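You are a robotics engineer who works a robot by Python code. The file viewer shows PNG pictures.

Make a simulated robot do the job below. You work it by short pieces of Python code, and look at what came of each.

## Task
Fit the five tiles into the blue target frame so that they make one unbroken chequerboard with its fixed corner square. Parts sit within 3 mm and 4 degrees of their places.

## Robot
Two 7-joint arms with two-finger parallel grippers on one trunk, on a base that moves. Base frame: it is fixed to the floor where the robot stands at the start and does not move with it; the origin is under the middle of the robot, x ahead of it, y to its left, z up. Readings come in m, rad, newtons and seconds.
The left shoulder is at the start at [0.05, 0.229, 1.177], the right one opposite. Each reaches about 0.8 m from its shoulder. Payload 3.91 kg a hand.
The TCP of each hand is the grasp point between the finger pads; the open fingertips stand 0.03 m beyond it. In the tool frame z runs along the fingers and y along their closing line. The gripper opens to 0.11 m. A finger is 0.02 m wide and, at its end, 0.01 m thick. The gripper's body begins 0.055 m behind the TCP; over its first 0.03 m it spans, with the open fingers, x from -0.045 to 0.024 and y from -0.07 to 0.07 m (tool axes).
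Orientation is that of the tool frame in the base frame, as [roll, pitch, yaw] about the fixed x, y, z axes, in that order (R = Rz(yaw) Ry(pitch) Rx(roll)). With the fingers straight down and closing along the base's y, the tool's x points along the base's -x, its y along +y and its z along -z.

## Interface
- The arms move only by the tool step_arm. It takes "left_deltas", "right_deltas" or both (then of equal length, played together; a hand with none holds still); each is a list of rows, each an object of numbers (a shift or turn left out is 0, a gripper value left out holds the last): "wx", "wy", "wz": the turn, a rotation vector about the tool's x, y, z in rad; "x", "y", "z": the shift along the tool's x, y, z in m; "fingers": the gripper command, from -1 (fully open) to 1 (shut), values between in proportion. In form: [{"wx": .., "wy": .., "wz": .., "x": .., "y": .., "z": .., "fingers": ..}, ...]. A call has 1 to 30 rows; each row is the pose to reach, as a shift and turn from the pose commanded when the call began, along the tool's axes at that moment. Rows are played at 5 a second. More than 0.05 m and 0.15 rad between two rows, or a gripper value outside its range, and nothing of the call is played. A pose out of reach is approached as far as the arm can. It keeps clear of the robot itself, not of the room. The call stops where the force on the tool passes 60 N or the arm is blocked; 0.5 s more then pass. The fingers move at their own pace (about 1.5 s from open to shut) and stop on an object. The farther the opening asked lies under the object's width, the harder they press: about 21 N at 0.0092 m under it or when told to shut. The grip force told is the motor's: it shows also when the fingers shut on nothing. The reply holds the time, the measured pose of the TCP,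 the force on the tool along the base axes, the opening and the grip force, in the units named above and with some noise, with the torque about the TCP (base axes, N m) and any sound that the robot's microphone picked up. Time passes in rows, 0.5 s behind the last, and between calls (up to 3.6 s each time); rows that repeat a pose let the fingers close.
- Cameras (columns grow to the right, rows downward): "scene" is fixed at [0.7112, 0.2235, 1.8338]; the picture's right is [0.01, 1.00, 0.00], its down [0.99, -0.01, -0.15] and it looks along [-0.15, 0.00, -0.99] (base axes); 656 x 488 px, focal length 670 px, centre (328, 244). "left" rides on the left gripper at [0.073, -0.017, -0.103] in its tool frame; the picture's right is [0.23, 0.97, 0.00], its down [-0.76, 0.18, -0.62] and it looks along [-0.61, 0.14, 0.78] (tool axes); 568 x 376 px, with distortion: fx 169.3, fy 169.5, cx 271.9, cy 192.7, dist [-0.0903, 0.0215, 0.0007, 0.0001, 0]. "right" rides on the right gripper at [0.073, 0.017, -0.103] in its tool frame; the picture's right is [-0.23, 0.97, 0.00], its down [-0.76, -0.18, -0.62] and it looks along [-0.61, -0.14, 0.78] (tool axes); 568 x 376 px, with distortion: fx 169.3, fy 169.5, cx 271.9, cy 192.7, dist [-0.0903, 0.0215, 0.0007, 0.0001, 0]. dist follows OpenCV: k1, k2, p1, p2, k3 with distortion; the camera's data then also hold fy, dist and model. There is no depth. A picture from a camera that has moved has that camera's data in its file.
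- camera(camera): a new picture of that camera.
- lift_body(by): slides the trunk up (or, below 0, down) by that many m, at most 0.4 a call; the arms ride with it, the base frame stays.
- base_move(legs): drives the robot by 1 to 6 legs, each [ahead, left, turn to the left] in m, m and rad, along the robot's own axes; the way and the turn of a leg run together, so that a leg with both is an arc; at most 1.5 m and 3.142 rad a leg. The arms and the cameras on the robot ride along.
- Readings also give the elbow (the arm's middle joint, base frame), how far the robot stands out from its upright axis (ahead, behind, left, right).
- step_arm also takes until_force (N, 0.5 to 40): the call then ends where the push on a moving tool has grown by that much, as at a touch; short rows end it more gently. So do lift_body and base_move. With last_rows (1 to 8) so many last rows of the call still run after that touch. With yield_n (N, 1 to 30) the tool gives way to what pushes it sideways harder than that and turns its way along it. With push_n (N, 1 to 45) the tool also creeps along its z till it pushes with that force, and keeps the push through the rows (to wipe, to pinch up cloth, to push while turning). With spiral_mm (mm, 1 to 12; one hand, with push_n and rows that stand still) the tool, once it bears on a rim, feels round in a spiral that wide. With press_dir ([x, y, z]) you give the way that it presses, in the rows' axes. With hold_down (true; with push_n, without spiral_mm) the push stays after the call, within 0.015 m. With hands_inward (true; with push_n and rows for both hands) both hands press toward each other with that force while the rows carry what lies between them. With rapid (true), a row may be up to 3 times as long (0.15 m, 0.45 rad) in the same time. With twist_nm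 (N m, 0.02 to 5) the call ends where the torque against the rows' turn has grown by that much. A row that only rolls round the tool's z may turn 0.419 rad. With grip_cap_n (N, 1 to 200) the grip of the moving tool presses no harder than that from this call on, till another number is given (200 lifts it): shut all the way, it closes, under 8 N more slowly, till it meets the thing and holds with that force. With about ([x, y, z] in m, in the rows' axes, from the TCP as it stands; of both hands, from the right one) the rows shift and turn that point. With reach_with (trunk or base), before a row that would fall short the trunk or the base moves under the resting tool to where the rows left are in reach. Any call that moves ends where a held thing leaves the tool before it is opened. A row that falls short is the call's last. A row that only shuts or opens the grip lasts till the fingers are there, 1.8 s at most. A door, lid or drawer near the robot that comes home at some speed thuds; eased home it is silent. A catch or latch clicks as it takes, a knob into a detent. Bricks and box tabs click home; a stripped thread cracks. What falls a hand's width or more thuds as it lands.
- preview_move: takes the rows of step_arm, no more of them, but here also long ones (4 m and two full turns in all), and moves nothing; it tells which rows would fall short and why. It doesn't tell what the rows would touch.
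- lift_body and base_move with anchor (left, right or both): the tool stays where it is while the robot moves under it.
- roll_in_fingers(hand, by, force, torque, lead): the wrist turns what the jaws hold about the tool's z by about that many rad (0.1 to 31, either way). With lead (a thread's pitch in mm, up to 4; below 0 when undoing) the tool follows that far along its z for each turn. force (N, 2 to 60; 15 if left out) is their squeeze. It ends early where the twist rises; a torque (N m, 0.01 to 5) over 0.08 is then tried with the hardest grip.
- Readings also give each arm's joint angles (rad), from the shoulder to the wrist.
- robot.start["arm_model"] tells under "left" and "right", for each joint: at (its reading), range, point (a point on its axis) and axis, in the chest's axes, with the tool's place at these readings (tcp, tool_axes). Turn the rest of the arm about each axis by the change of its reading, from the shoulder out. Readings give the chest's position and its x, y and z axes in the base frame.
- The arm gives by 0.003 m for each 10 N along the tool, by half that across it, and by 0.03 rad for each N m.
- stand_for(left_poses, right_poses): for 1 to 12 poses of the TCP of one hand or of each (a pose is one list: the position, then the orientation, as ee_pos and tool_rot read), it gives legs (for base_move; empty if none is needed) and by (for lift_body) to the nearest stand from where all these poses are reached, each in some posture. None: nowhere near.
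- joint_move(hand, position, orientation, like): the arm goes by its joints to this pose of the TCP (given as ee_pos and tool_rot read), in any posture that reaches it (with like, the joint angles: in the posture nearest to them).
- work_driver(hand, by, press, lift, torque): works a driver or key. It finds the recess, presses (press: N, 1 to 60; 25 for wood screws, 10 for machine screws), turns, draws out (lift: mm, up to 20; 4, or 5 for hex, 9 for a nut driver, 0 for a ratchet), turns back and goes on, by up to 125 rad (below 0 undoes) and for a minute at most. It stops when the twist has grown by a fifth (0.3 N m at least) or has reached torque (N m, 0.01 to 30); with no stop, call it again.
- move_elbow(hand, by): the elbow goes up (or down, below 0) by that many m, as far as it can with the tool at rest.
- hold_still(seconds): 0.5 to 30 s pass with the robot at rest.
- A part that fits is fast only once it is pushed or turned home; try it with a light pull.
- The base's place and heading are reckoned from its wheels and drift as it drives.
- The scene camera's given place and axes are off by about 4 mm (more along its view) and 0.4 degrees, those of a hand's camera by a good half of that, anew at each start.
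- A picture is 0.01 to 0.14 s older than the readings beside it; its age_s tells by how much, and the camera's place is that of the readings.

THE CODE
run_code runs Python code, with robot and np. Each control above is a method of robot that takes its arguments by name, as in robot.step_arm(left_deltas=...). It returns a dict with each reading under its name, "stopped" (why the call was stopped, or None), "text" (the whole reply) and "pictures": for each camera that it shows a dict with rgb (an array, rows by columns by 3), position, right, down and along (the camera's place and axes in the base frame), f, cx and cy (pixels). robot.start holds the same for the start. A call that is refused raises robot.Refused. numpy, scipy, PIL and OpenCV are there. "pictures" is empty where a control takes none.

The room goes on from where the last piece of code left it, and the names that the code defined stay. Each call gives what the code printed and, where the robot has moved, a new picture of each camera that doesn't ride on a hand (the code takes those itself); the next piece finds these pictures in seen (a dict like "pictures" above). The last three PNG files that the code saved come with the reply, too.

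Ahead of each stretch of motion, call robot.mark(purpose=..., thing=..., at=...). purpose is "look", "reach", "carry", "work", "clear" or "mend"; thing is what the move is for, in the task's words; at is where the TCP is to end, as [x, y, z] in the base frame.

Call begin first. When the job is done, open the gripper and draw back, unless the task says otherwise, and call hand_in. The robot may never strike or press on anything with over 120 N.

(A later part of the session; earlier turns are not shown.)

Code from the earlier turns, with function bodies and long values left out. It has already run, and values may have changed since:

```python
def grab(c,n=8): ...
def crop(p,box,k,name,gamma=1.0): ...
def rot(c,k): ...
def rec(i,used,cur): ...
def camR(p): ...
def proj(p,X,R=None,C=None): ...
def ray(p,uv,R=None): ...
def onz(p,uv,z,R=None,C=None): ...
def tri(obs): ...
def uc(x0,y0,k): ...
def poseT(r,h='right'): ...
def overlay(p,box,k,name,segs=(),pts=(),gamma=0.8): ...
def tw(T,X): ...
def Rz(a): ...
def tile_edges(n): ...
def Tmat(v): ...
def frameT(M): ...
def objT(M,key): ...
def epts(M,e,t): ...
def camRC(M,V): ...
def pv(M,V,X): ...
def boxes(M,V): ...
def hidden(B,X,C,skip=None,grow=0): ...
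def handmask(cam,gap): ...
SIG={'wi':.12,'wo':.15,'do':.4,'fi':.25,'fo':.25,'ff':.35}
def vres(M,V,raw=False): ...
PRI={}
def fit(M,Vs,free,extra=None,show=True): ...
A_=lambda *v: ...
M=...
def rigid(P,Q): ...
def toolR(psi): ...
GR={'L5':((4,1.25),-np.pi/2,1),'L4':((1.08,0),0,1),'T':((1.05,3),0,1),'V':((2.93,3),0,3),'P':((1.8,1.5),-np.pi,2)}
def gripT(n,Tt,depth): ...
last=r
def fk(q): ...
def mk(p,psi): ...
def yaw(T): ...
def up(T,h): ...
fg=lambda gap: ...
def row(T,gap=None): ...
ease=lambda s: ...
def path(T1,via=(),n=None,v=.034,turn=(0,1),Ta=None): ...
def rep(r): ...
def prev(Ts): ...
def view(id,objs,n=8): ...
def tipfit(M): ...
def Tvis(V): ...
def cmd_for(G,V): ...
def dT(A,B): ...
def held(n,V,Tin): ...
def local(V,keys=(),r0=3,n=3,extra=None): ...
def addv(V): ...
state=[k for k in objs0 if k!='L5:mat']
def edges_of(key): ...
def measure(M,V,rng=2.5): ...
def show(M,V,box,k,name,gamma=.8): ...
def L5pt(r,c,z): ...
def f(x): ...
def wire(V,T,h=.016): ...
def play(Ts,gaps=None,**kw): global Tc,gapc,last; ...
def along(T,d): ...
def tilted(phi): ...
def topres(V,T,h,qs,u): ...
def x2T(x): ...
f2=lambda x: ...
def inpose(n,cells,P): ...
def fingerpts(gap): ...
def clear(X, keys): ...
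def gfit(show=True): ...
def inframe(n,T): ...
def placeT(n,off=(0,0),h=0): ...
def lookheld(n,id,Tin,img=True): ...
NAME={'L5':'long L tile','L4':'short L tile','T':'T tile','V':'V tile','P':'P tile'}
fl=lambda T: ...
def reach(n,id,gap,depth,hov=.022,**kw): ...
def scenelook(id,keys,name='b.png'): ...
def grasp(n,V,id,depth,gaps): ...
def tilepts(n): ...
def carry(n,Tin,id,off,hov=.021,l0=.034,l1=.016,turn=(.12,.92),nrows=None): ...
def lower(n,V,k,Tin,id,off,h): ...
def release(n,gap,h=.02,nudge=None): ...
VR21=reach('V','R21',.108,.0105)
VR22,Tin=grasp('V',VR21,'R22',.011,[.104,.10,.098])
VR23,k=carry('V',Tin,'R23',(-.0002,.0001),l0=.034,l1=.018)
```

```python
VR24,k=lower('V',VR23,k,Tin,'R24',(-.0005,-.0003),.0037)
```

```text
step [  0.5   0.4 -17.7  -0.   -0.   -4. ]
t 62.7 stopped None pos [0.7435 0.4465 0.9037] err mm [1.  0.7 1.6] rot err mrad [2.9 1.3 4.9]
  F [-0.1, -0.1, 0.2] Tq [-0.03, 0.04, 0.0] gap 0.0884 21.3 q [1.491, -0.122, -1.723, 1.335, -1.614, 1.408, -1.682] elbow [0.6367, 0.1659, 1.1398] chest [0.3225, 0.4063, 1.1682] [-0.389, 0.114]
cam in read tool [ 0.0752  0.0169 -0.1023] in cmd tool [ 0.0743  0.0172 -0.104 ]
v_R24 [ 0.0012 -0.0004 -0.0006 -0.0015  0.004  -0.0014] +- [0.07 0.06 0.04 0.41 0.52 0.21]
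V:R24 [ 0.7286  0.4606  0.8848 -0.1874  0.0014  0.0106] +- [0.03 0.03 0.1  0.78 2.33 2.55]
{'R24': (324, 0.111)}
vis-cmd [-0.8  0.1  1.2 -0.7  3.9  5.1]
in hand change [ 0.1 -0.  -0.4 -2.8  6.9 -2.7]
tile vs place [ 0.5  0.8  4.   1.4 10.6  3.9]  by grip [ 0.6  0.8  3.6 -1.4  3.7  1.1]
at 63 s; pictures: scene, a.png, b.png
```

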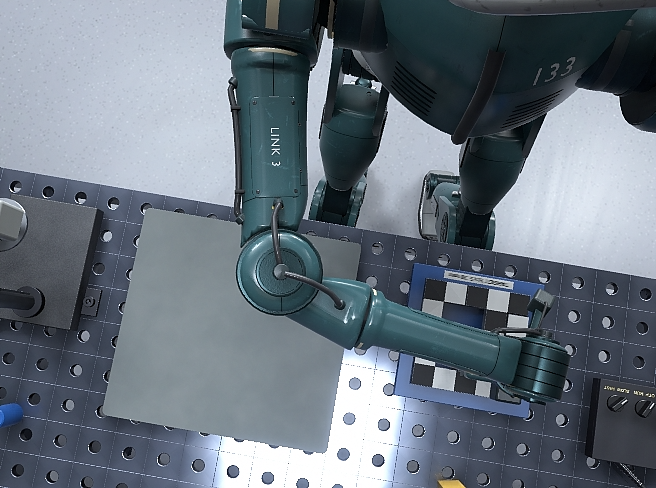

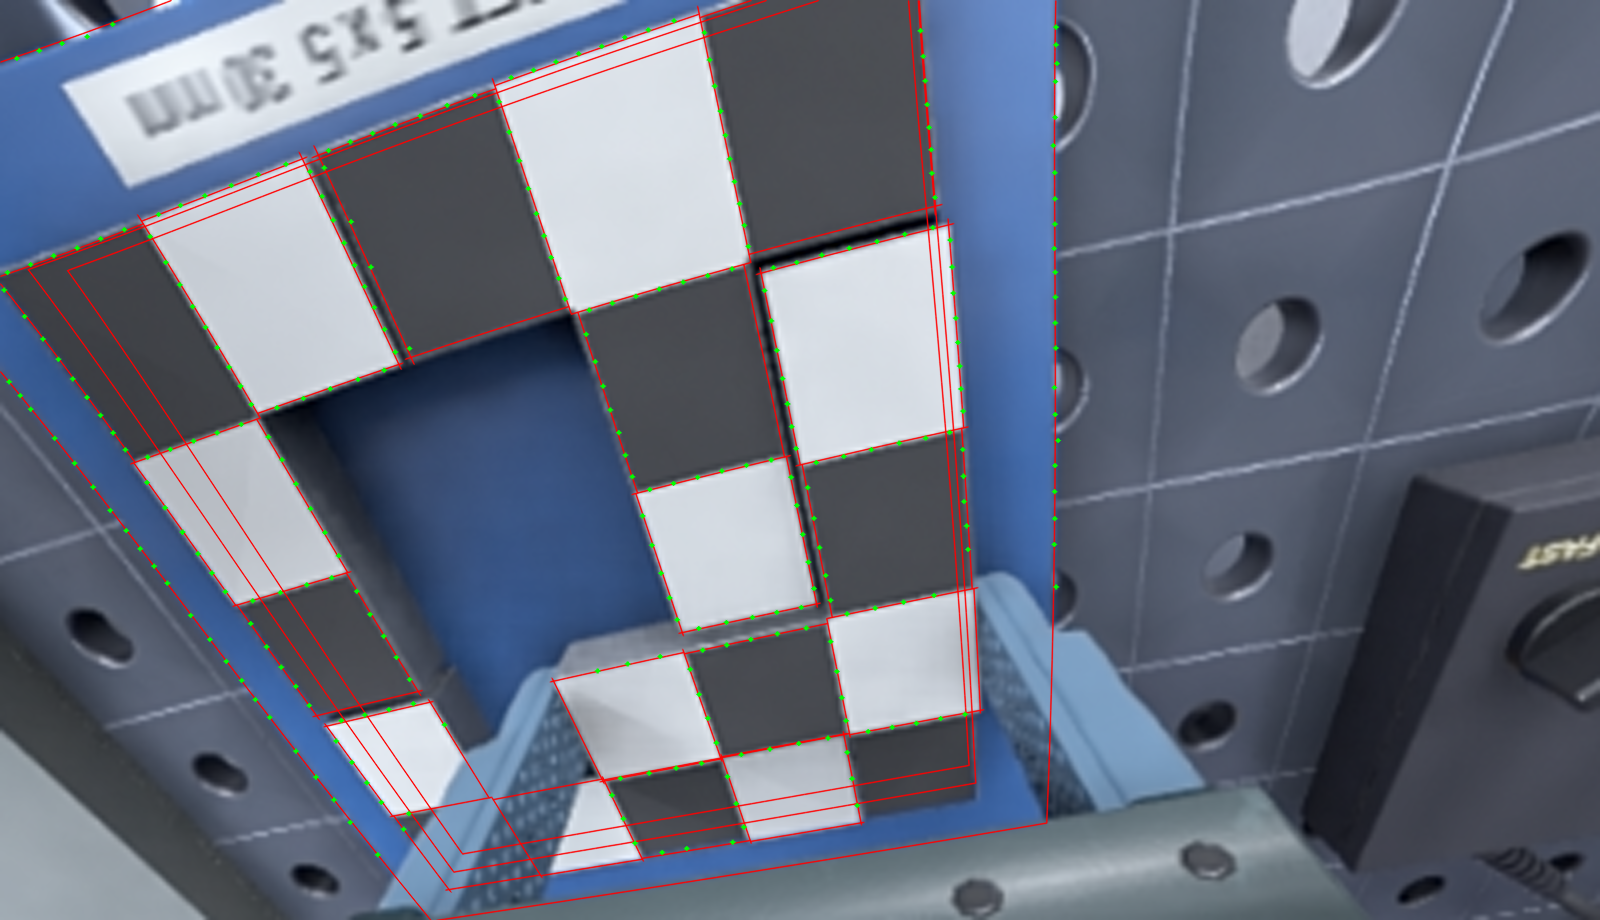

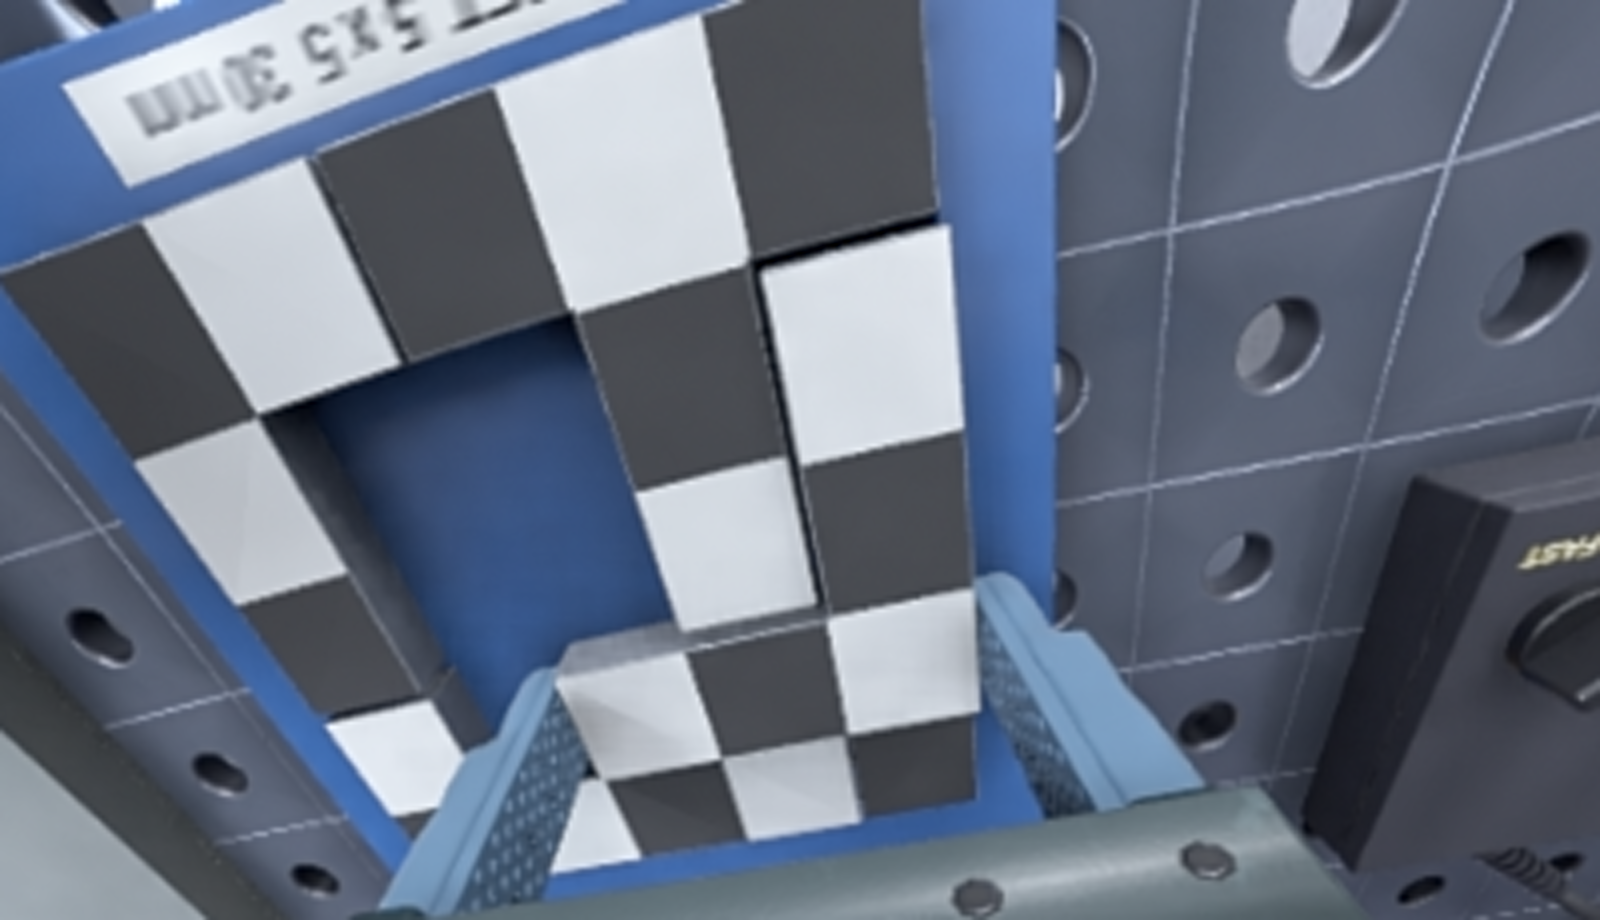

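```python
release('V',.099,h=.02)
GR['P']=((2,1.1),-np.pi/2,3)
VR25=reach('P','R25',.108,.0095)
VS25=scenelook('S25',['V:in','T:in','L4:in','L5:in'])
gfit(); print({k:M[k] for k in state if k.endswith(':in')})
```

```text
t 64.0 stopped None pos [0.743  0.4457 0.9237] err mm [ 0.5 -0.1  1.6] rot err mrad [-0.4 -0.  -3.1]
  F [-0.4, 0.8, -0.2] Tq [0.01, 0.01, 0.0] gap 0.0995 0.0 q [1.522, -0.115, -1.696, 1.349, -1.59, 1.436, -1.67] elbow [0.6362, 0.1638, 1.1518] chest [0.3225, 0.4064, 1.1682] [-0.389, 0.114]
every row is in reach
[17.0, 30.8, 43.7, 52.0, 56.8, 58.3, 50.7, 47.8, 41.6, 31.0, 20.5, 16.3]
t 66.9 stopped None pos [0.6281 0.1777 0.9307] err mm [-0.4  0.   0.2] rot err mrad [2.1 2.6 1.4]
  F [-0.2, -1.0, 0.2] Tq [0.0, 0.0, 0.01] gap 0.1081 0.0 q [1.585, 0.86, -1.749, 2.225, -1.662, 1.431, -1.777] elbow [0.4975, -0.0898, 1.1621] chest [0.3231, 0.407, 1.1642] [-0.389, 0.114]
cam in read tool [ 0.0722  0.017  -0.1025] in cmd tool [ 0.0724  0.0167 -0.1029]
v_R25 [-0.001   0.0009  0.0002 -0.0035 -0.0006 -0.0014] +- [0.07 0.11 0.06 0.47 0.33 0.21]
{'R25': (242, 0.113)}
vis-cmd [-1.1  0.1  1.2 -3.4  2.6  2.3]
V:in [0.0004 0.0007 0.0029] +- [0.06 0.06 1.46]
T:in [-0.0004  0.0001  0.0004] +- [0.07 0.07 2.1 ]
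L4:in [-0.0003 -0.0006  0.0009] +- [0.07 0.07 2.9 ]
L5:in [ 0.001   0.0003 -0.0007] +- [0.06 0.06 1.42]
{'S25': (140, 0.059)}
{'a': array([0.03]), 'g': array([0.0011]), 'gw': array([0.0008]), 'wi': array([0.0757]), 'wo': array([0.0947]), 'dep': array([0.0076]), 'hk': array([0.0083]), 'ztop': array([0.8881]), 'zrim': array([0.8727]), 'F': array([ 0.7082,  0.4209, -0.1903]), 'cam_right': array([-0.0001,  0.0016, -0.0031, -0.0002, -0.0007,  0.0032])}
{'L5:in': array([ 0.0008,  0.0003, -0.0015]), 'L4:in': array([-0.0004, -0.0005,  0.0006]), 'T:in': array([-0.0007,  0.    ,  0.0002]), 'V:in': array([0.0002, 0.0006, 0.0011])}
at 67 s; pictures: scene, a.png, b.png
```

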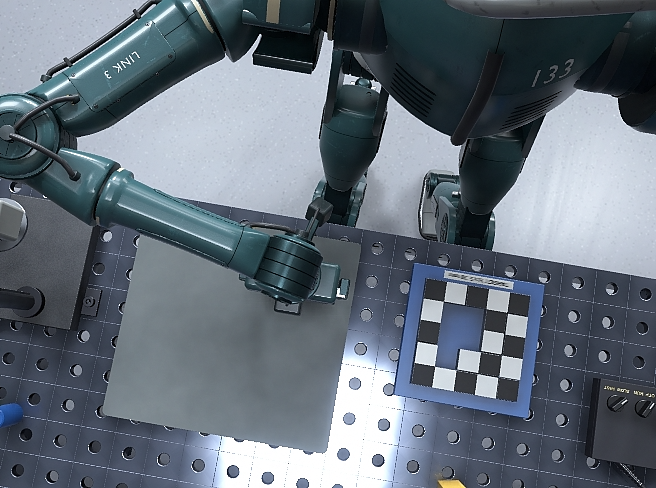

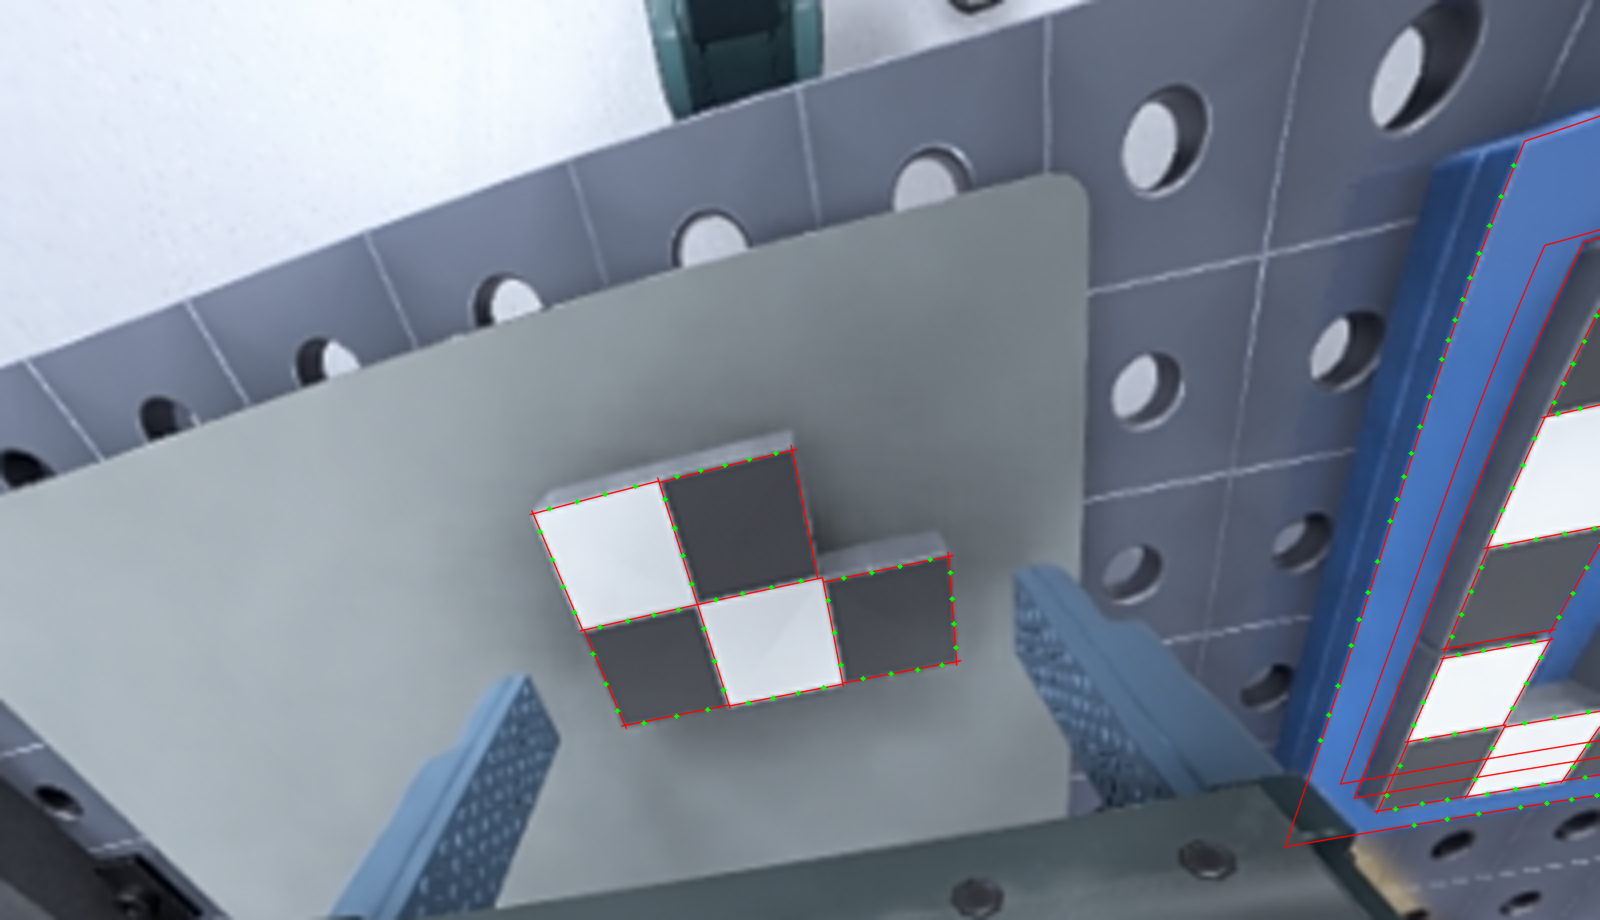

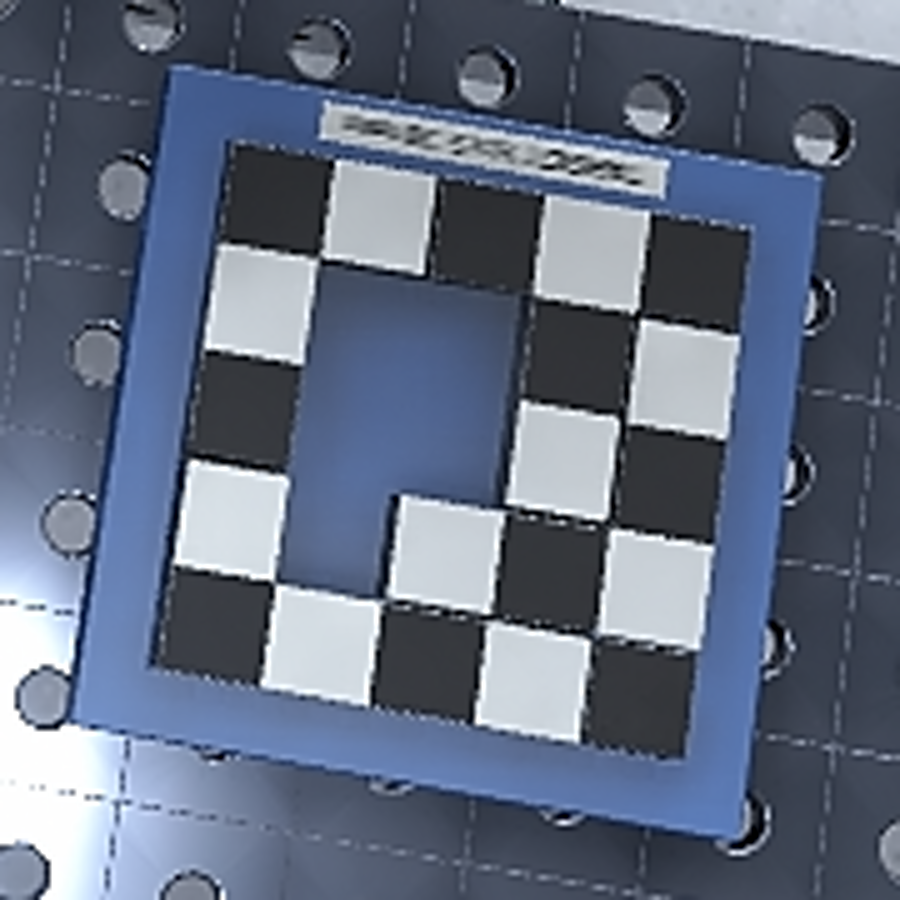

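```python
CT=tipfit(M)[1][:3]
VR26,Tin=grasp('P',VR25,'R26',.0097,[.104,.10,.098])
assert abs(last['right_finger_gap']-.0884)<.001 and abs(Tin[2,3]-.0203)<.001
VR27,k=carry('P',Tin,'R27',(0,.0003),l0=.026,l1=.016,turn=(.06,.94))
```

```text
t 68.7 stopped None pos [0.6291 0.1791 0.9075] err mm [-0.4  1.3  0.1] rot err mrad [ 0.6 -0.2  4.2]
  F [0.3, 0.7, 0.2] Tq [0.01, 0.01, 0.0] gap 0.0885 20.7 q [1.534, 0.852, -1.78, 2.213, -1.737, 1.395, -1.768] elbow [0.4978, -0.0875, 1.1524] chest [0.3231, 0.407, 1.1642] [-0.389, 0.114]
cam in read tool [ 0.0738  0.0158 -0.1026] in cmd tool [ 0.0744  0.0167 -0.1027]
v_R26 [-0.0003  0.0001  0.0001 -0.0026 -0.0005 -0.0019] +- [0.11 0.15 0.11 0.45 0.48 0.46]
P:mat2 [0.6182 0.1731 1.3817] +- [0.1  0.13 1.24]
{'R26': (237, 0.092)}
vis-cmd [-2.1 -0.2  1.  -3.6  0.2  4.3]
grip vs plan [ 0.1  0.9 -0.  -3.4  1.6 -1.3]
every row is in reach
[114.8, 114.6, 113.6, 109.6, 98.6, 84.4, 69.2, 54.2, 40.5, 30.5, 22.7, 19.6, 19.4, 18.8, 17.7, 15.9, 13.5, 10.2, 6.7, 5.2]
t 73.0 stopped None pos [0.7037 0.3953 0.9209] err mm [-0.9 -0.2 -0.4] rot err mrad [ 1.2 -1.3  4.9]
  F [-0.6, 0.7, -0.7] Tq [-0.01, 0.0, -0.02] gap 0.0885 21.4 q [1.48, 0.08, -1.658, 1.649, -1.667, 1.485, -0.003] elbow [0.6269, 0.1089, 1.1393] chest [0.3228, 0.4056, 1.1697] [-0.389, 0.114]
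cam in read tool [ 0.0717  0.0178 -0.1037] in cmd tool [ 0.0712  0.0165 -0.1034]
v_R27 [-0.0002  0.001  -0.0001 -0.0009  0.001  -0.0024] +- [0.09 0.08 0.04 0.54 0.54 0.22]
P:R27 [ 0.6995  0.4044  0.9028 -0.1859  0.0042  0.0001] +- [0.06 0.07 0.15 1.78 4.   3.98]
{'R27': (338, 0.104)}
vis-cmd [-0.8 -0.4  1.4  0.4  0.3  5.8]
in hand change [ 0.1  0.1 -0.4 -0.2  3.9  1.4]
tile vs place [ 0.6  0.1 21.8  4.2  0.1  4.4]  by grip [ 0.5 -0.  21.4  0.3  0.3  5.8]
at 73 s; pictures: scene, a.png, b.png
```

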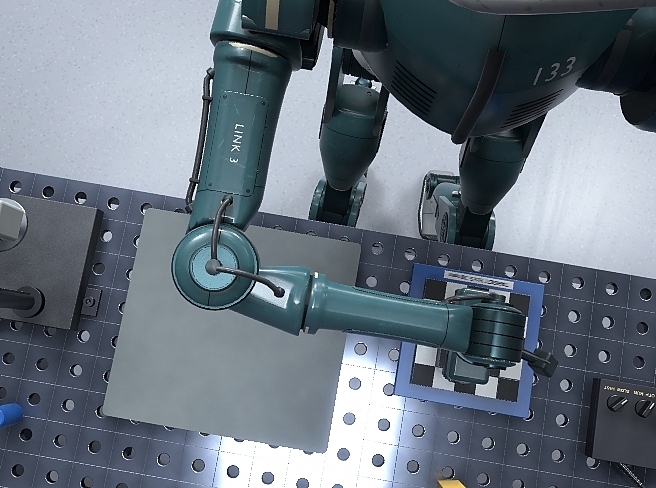

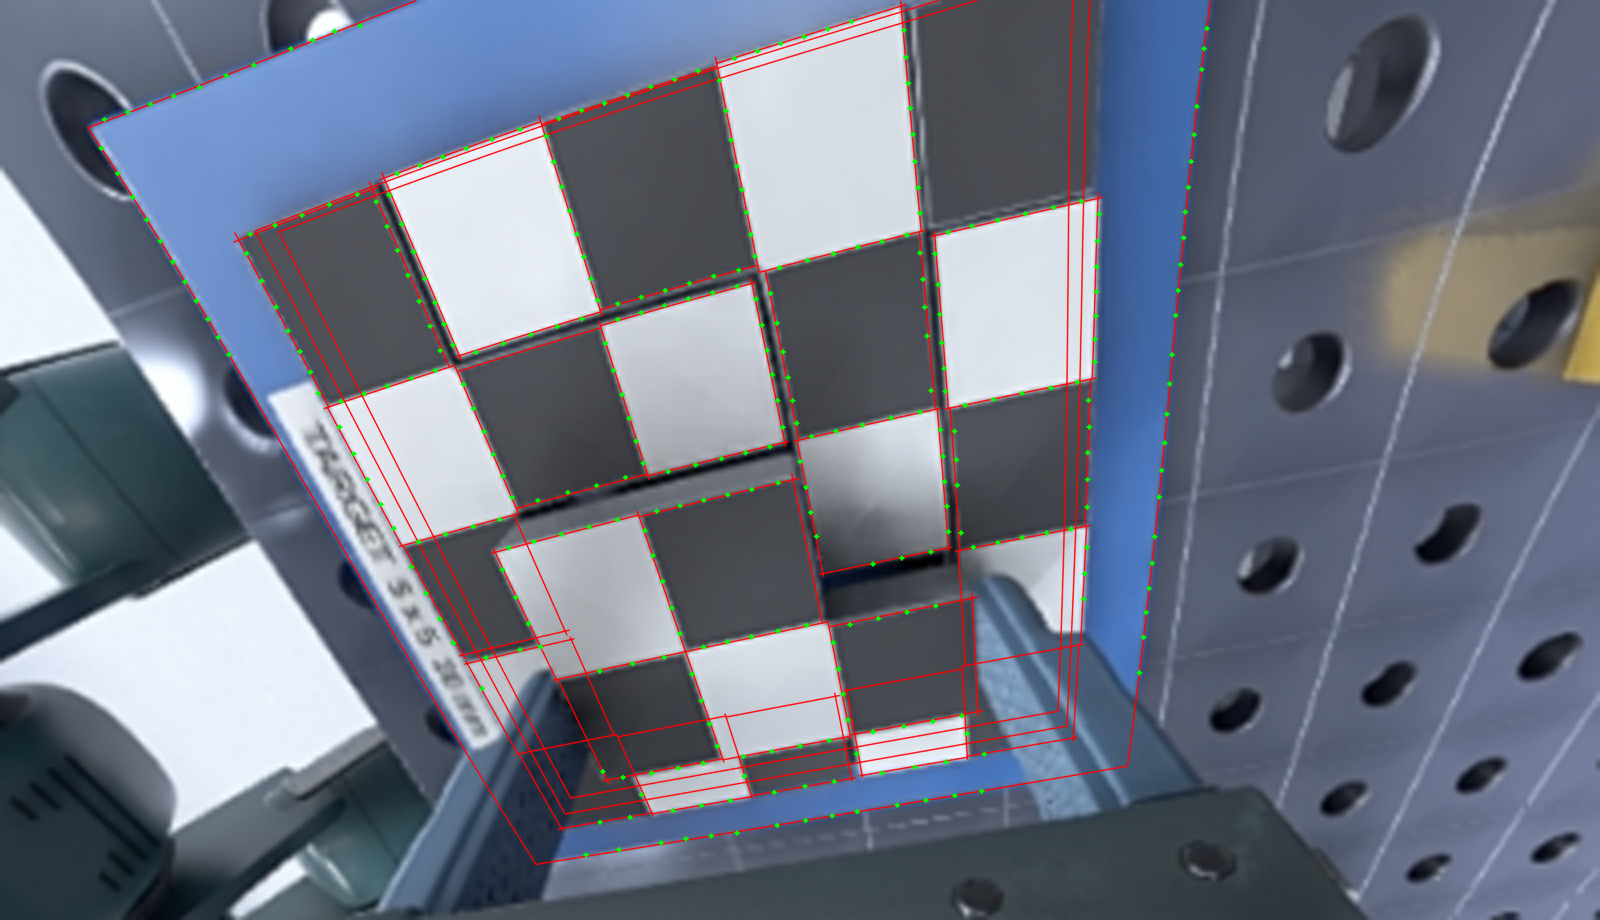

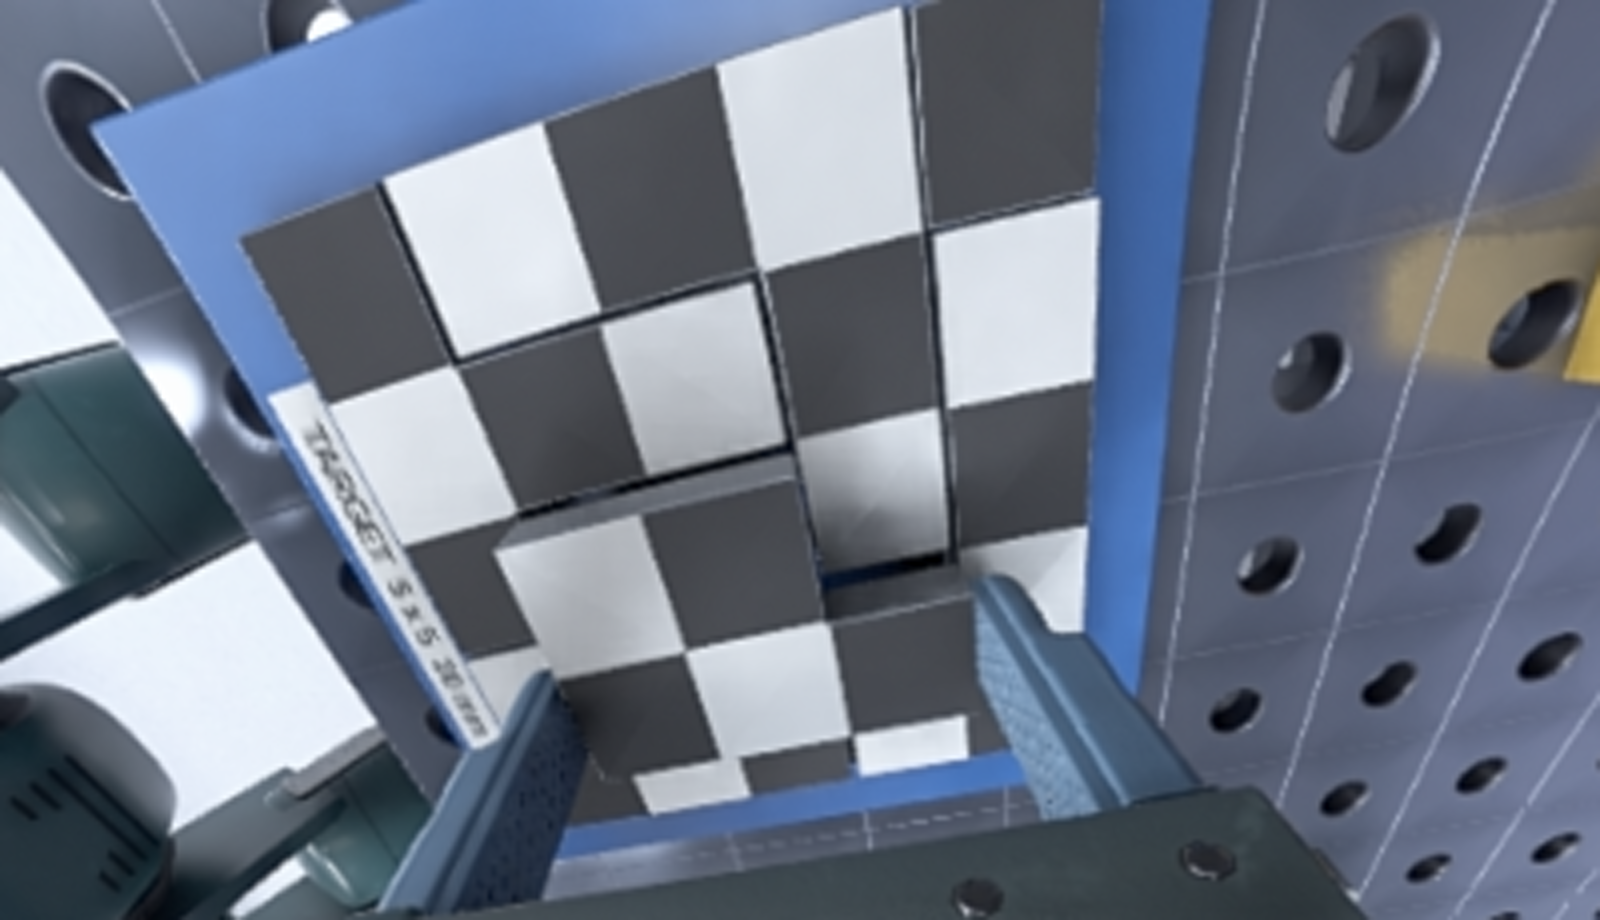

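```python
VR28,k=lower('P',VR27,k,Tin,'R28',(.0002,.0001),.0106)
```

```text
step [ -0.3   0.1 -11.   -0.   -0.   -5.1]
t 74.3 stopped None pos [0.7032 0.3959 0.9109] err mm [-1.1  0.3  0.6] rot err mrad [1.6 0.7 0.9]
  F [0.1, 0.0, -0.5] Tq [-0.02, 0.02, -0.04] gap 0.0885 20.9 q [1.463, 0.079, -1.674, 1.642, -1.686, 1.47, 0.005] elbow [0.6289, 0.1085, 1.1327] chest [0.3228, 0.4057, 1.1697] [-0.389, 0.114]
cam in read tool [ 0.0724  0.017  -0.1033] in cmd tool [ 0.0724  0.0159 -0.104 ]
v_R28 [ 0.0004 -0.0003 -0.0009 -0.0019 -0.0023 -0.0003] +- [0.07 0.08 0.03 0.56 0.48 0.2 ]
P:R28 [ 0.6992  0.4047  0.8916 -0.1961  0.0042 -0.    ] +- [0.06 0.07 0.15 1.76 4.   3.95]
{'R28': (348, 0.115)}
vis-cmd [-0.8 -0.3  1.1  0.8 -0.1  1.6]
in hand change [ 0.2  0.1 -0.5 -0.   3.3  2.2]
tile vs place [ 0.3  0.4 10.6  4.2 -0.  -5.8]  by grip [ 0.2  0.2 10.2  0.8  0.  -3.5]
at 74 s; pictures: scene, a.png, b.png
```

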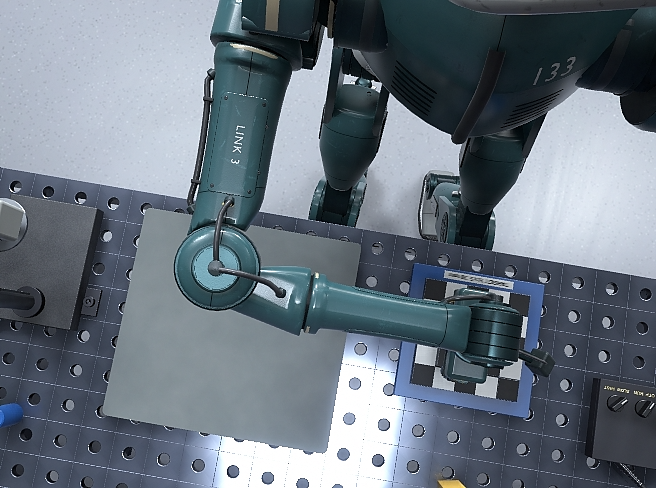

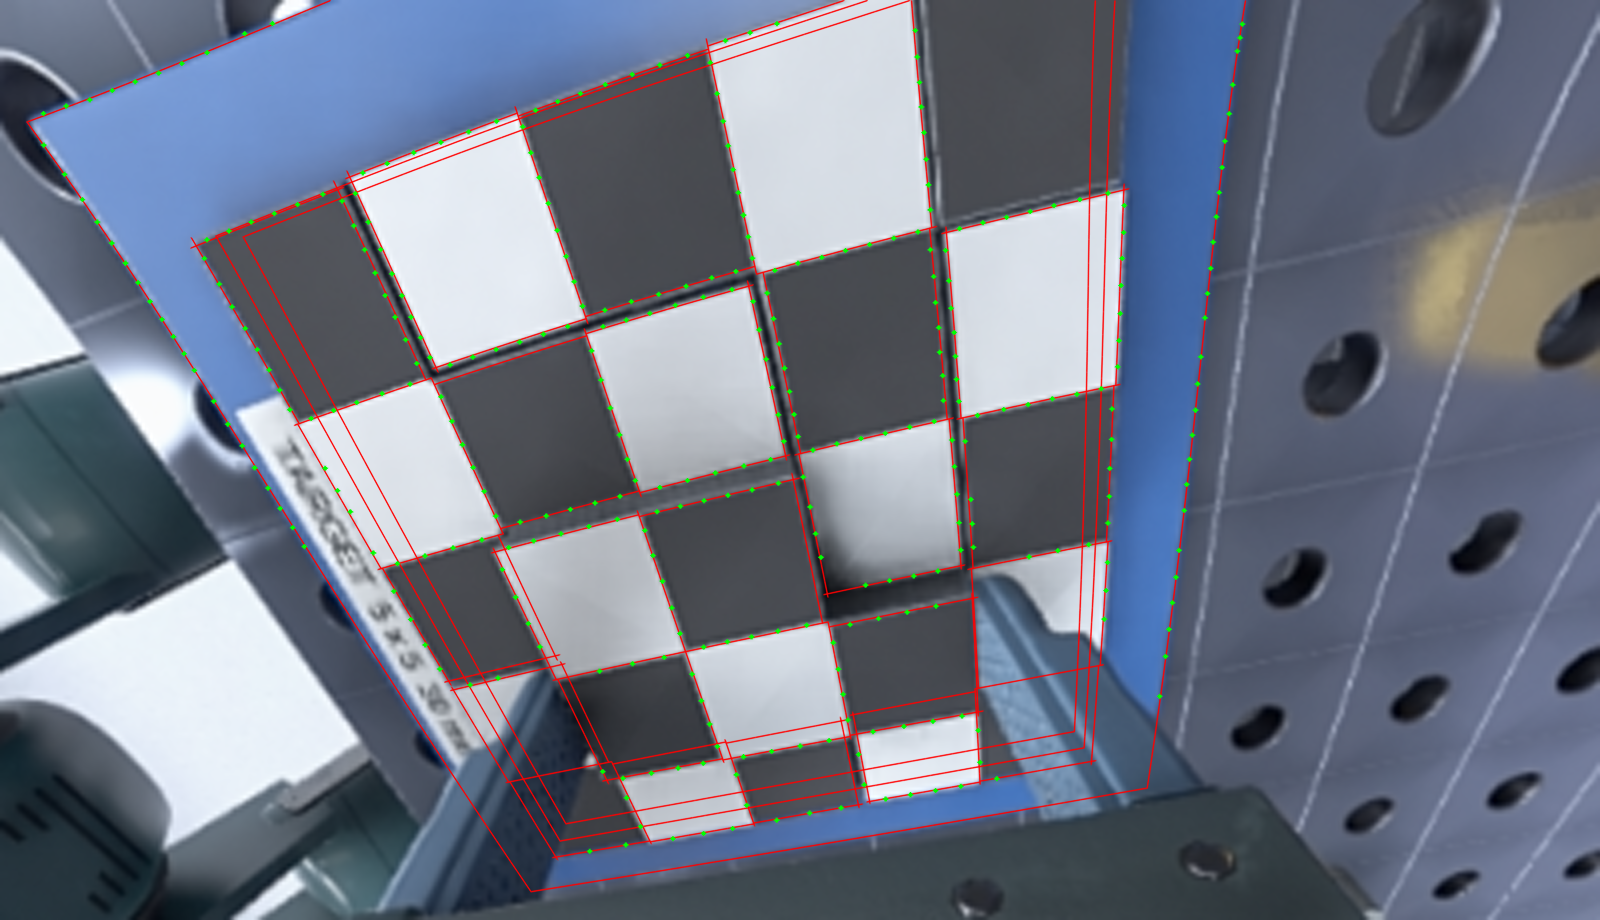

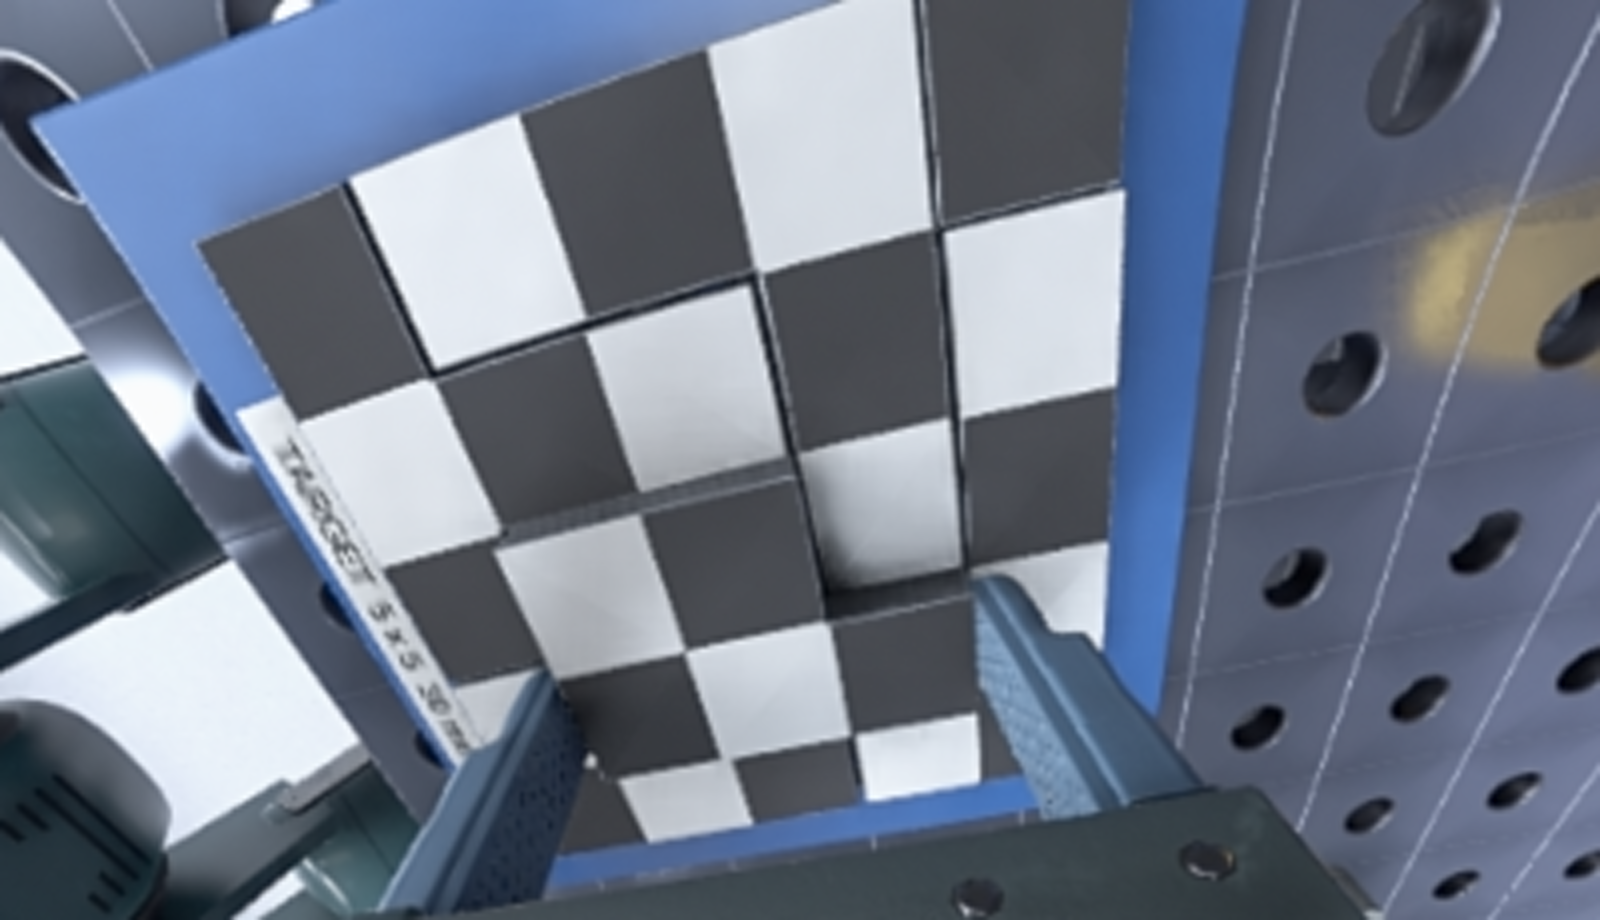

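```python
release('P',.099,h=.03)
VR29=view('R29',state); addv(VR29); local(VR29,['P:in'])
def flush(V):
    for n in NAME:
        T=objT(M,n+':in'); k=n+':chk'; M[k]=np.r_[T[:3,3],np.arctan2(T[1,0],T[0,0]),0,0]; PRI[k]=(M[k].copy(),A_(.01,.01,.01,.1,.1,.1))
        Ws=[]
        for U in V:
            W=dict(U); W['objs']=[k if o==n+':in' else o for o in U['objs']]; measure(M,W,1.5); Ws.append(W)
        fit(M,Ws,[k],show=False); print(n,'mm, mrad',inframe(n,objT(M,k)))
flush([VR29])
crop(VR29['p'],(80,0,480,230),4,'b.png',.8)
```

```text
t 75.6 stopped None pos [0.7035 0.3956 0.9404] err mm [-0.8  0.   0.1] rot err mrad [ 1.2 -1.3  0.9]
  F [0.1, -0.7, 0.0] Tq [0.01, 0.0, 0.0] gap 0.0996 0.0 q [1.51, 0.086, -1.63, 1.662, -1.637, 1.513, 0.01] elbow [0.6299, 0.1047, 1.15] chest [0.3228, 0.4057, 1.1697] [-0.389, 0.114]
cam in read tool [ 0.072   0.017  -0.1031] in cmd tool [ 0.0717  0.0161 -0.1033]
v_R29 [ 0.0002 -0.0001 -0.0003 -0.0011  0.0007 -0.0008] +- [0.11 0.1  0.04 0.58 0.62 0.23]
P:in [ 0.0002  0.0003 -0.0085] +- [0.04 0.04 1.59]
{'R29': (321, 0.118)}
L5 mm, mrad [ 0.8  0.3  0.  -4.3 -9.1 -3. ]
L4 mm, mrad [-0.8 -0.7 -0.4 -6.4 -7.4  3.2]
T mm, mrad [-0.6  0.1  0.  11.2 -8.7  1.8]
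V mm, mrad [ 0.3  0.5 -0.2 -4.6 12.6  3.2]
P mm, mrad [  0.3   0.6   0.8  28.7 -16.  -10.4]
at 76 s; pictures: scene, b.png
```

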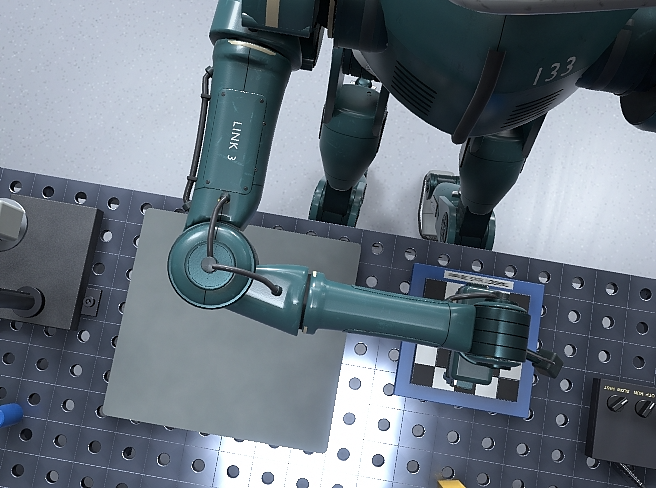

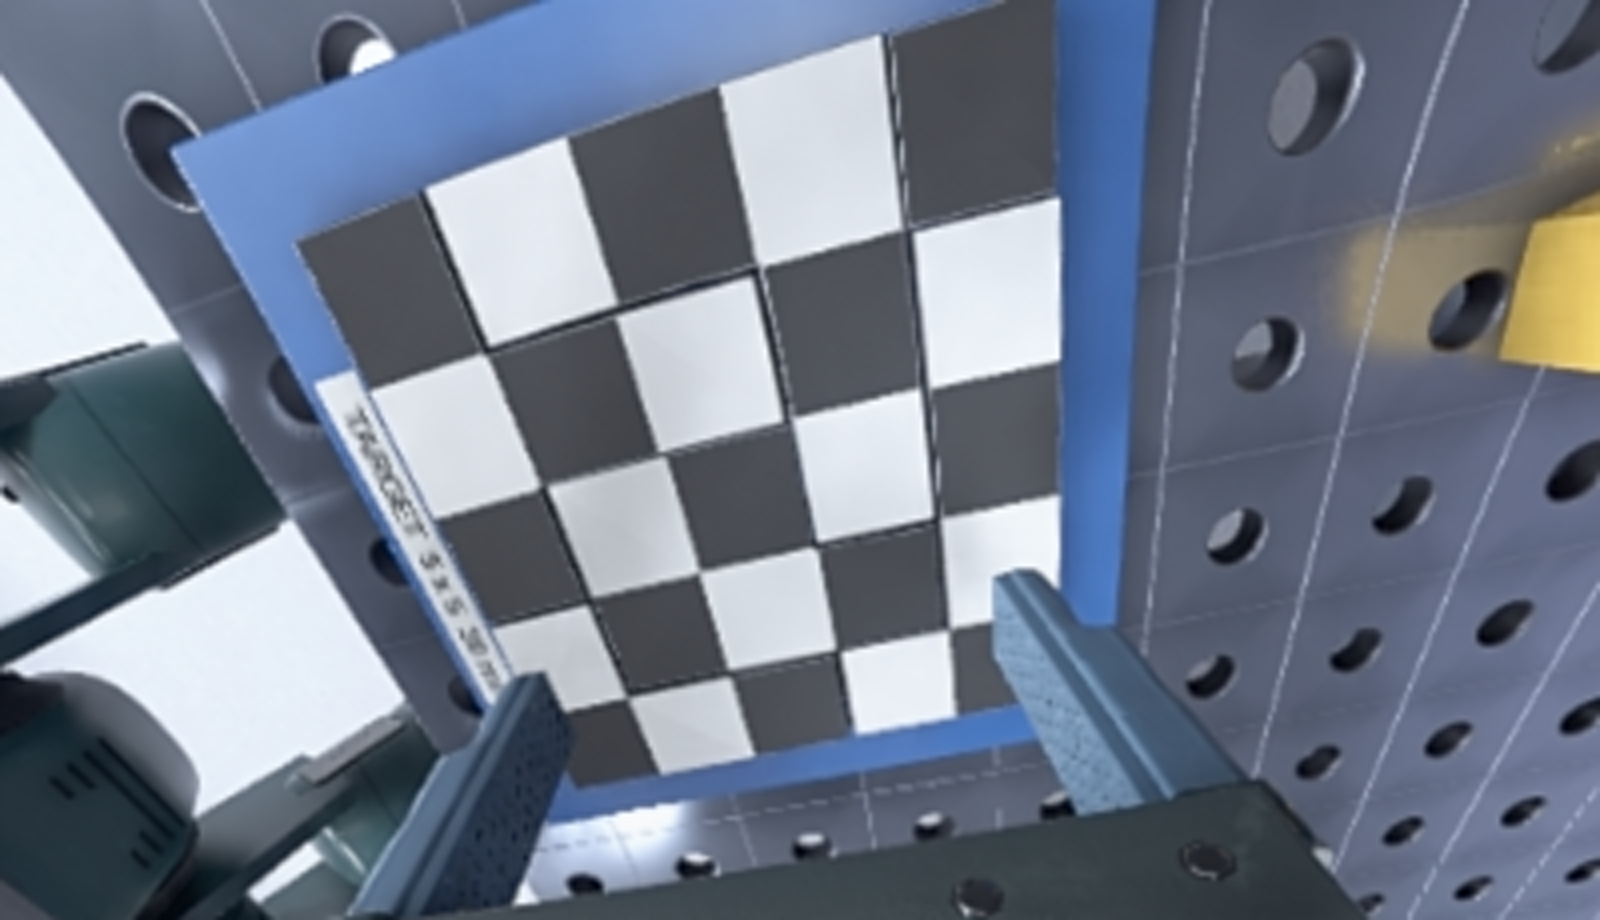

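```python
VL29={'id':'L29','cam':'left','p':grab('left',8),'objs':list(state),'mask':handmask('left',.11)}
show(M,{**VL29,'id':'L4v'},(0,0,200,130),7,'a.png'); crop(VL29['p'],(0,0,200,130),7,'b.png',.8)
SIG['do']=5
flush([VR29])
crop(VR29['p'],(195,85,335,190),10,'c.png',.7)
```

```text
L5 mm, mrad [  0.8   0.3   0.1  -5.3 -11.6  -3. ]
L4 mm, mrad [ -0.9  -0.8  -0.6 -13.1  -6.3   6.4]
T mm, mrad [-0.6  0.1 -0.1 10.2 -8.6  1.7]
V mm, mrad [ 0.3  0.5 -0.2 -4.  12.   3.2]
P mm, mrad [  0.3   0.5   0.6  23.5  -7.  -10.1]
at 76 s; pictures: a.png, b.png, c.png
```

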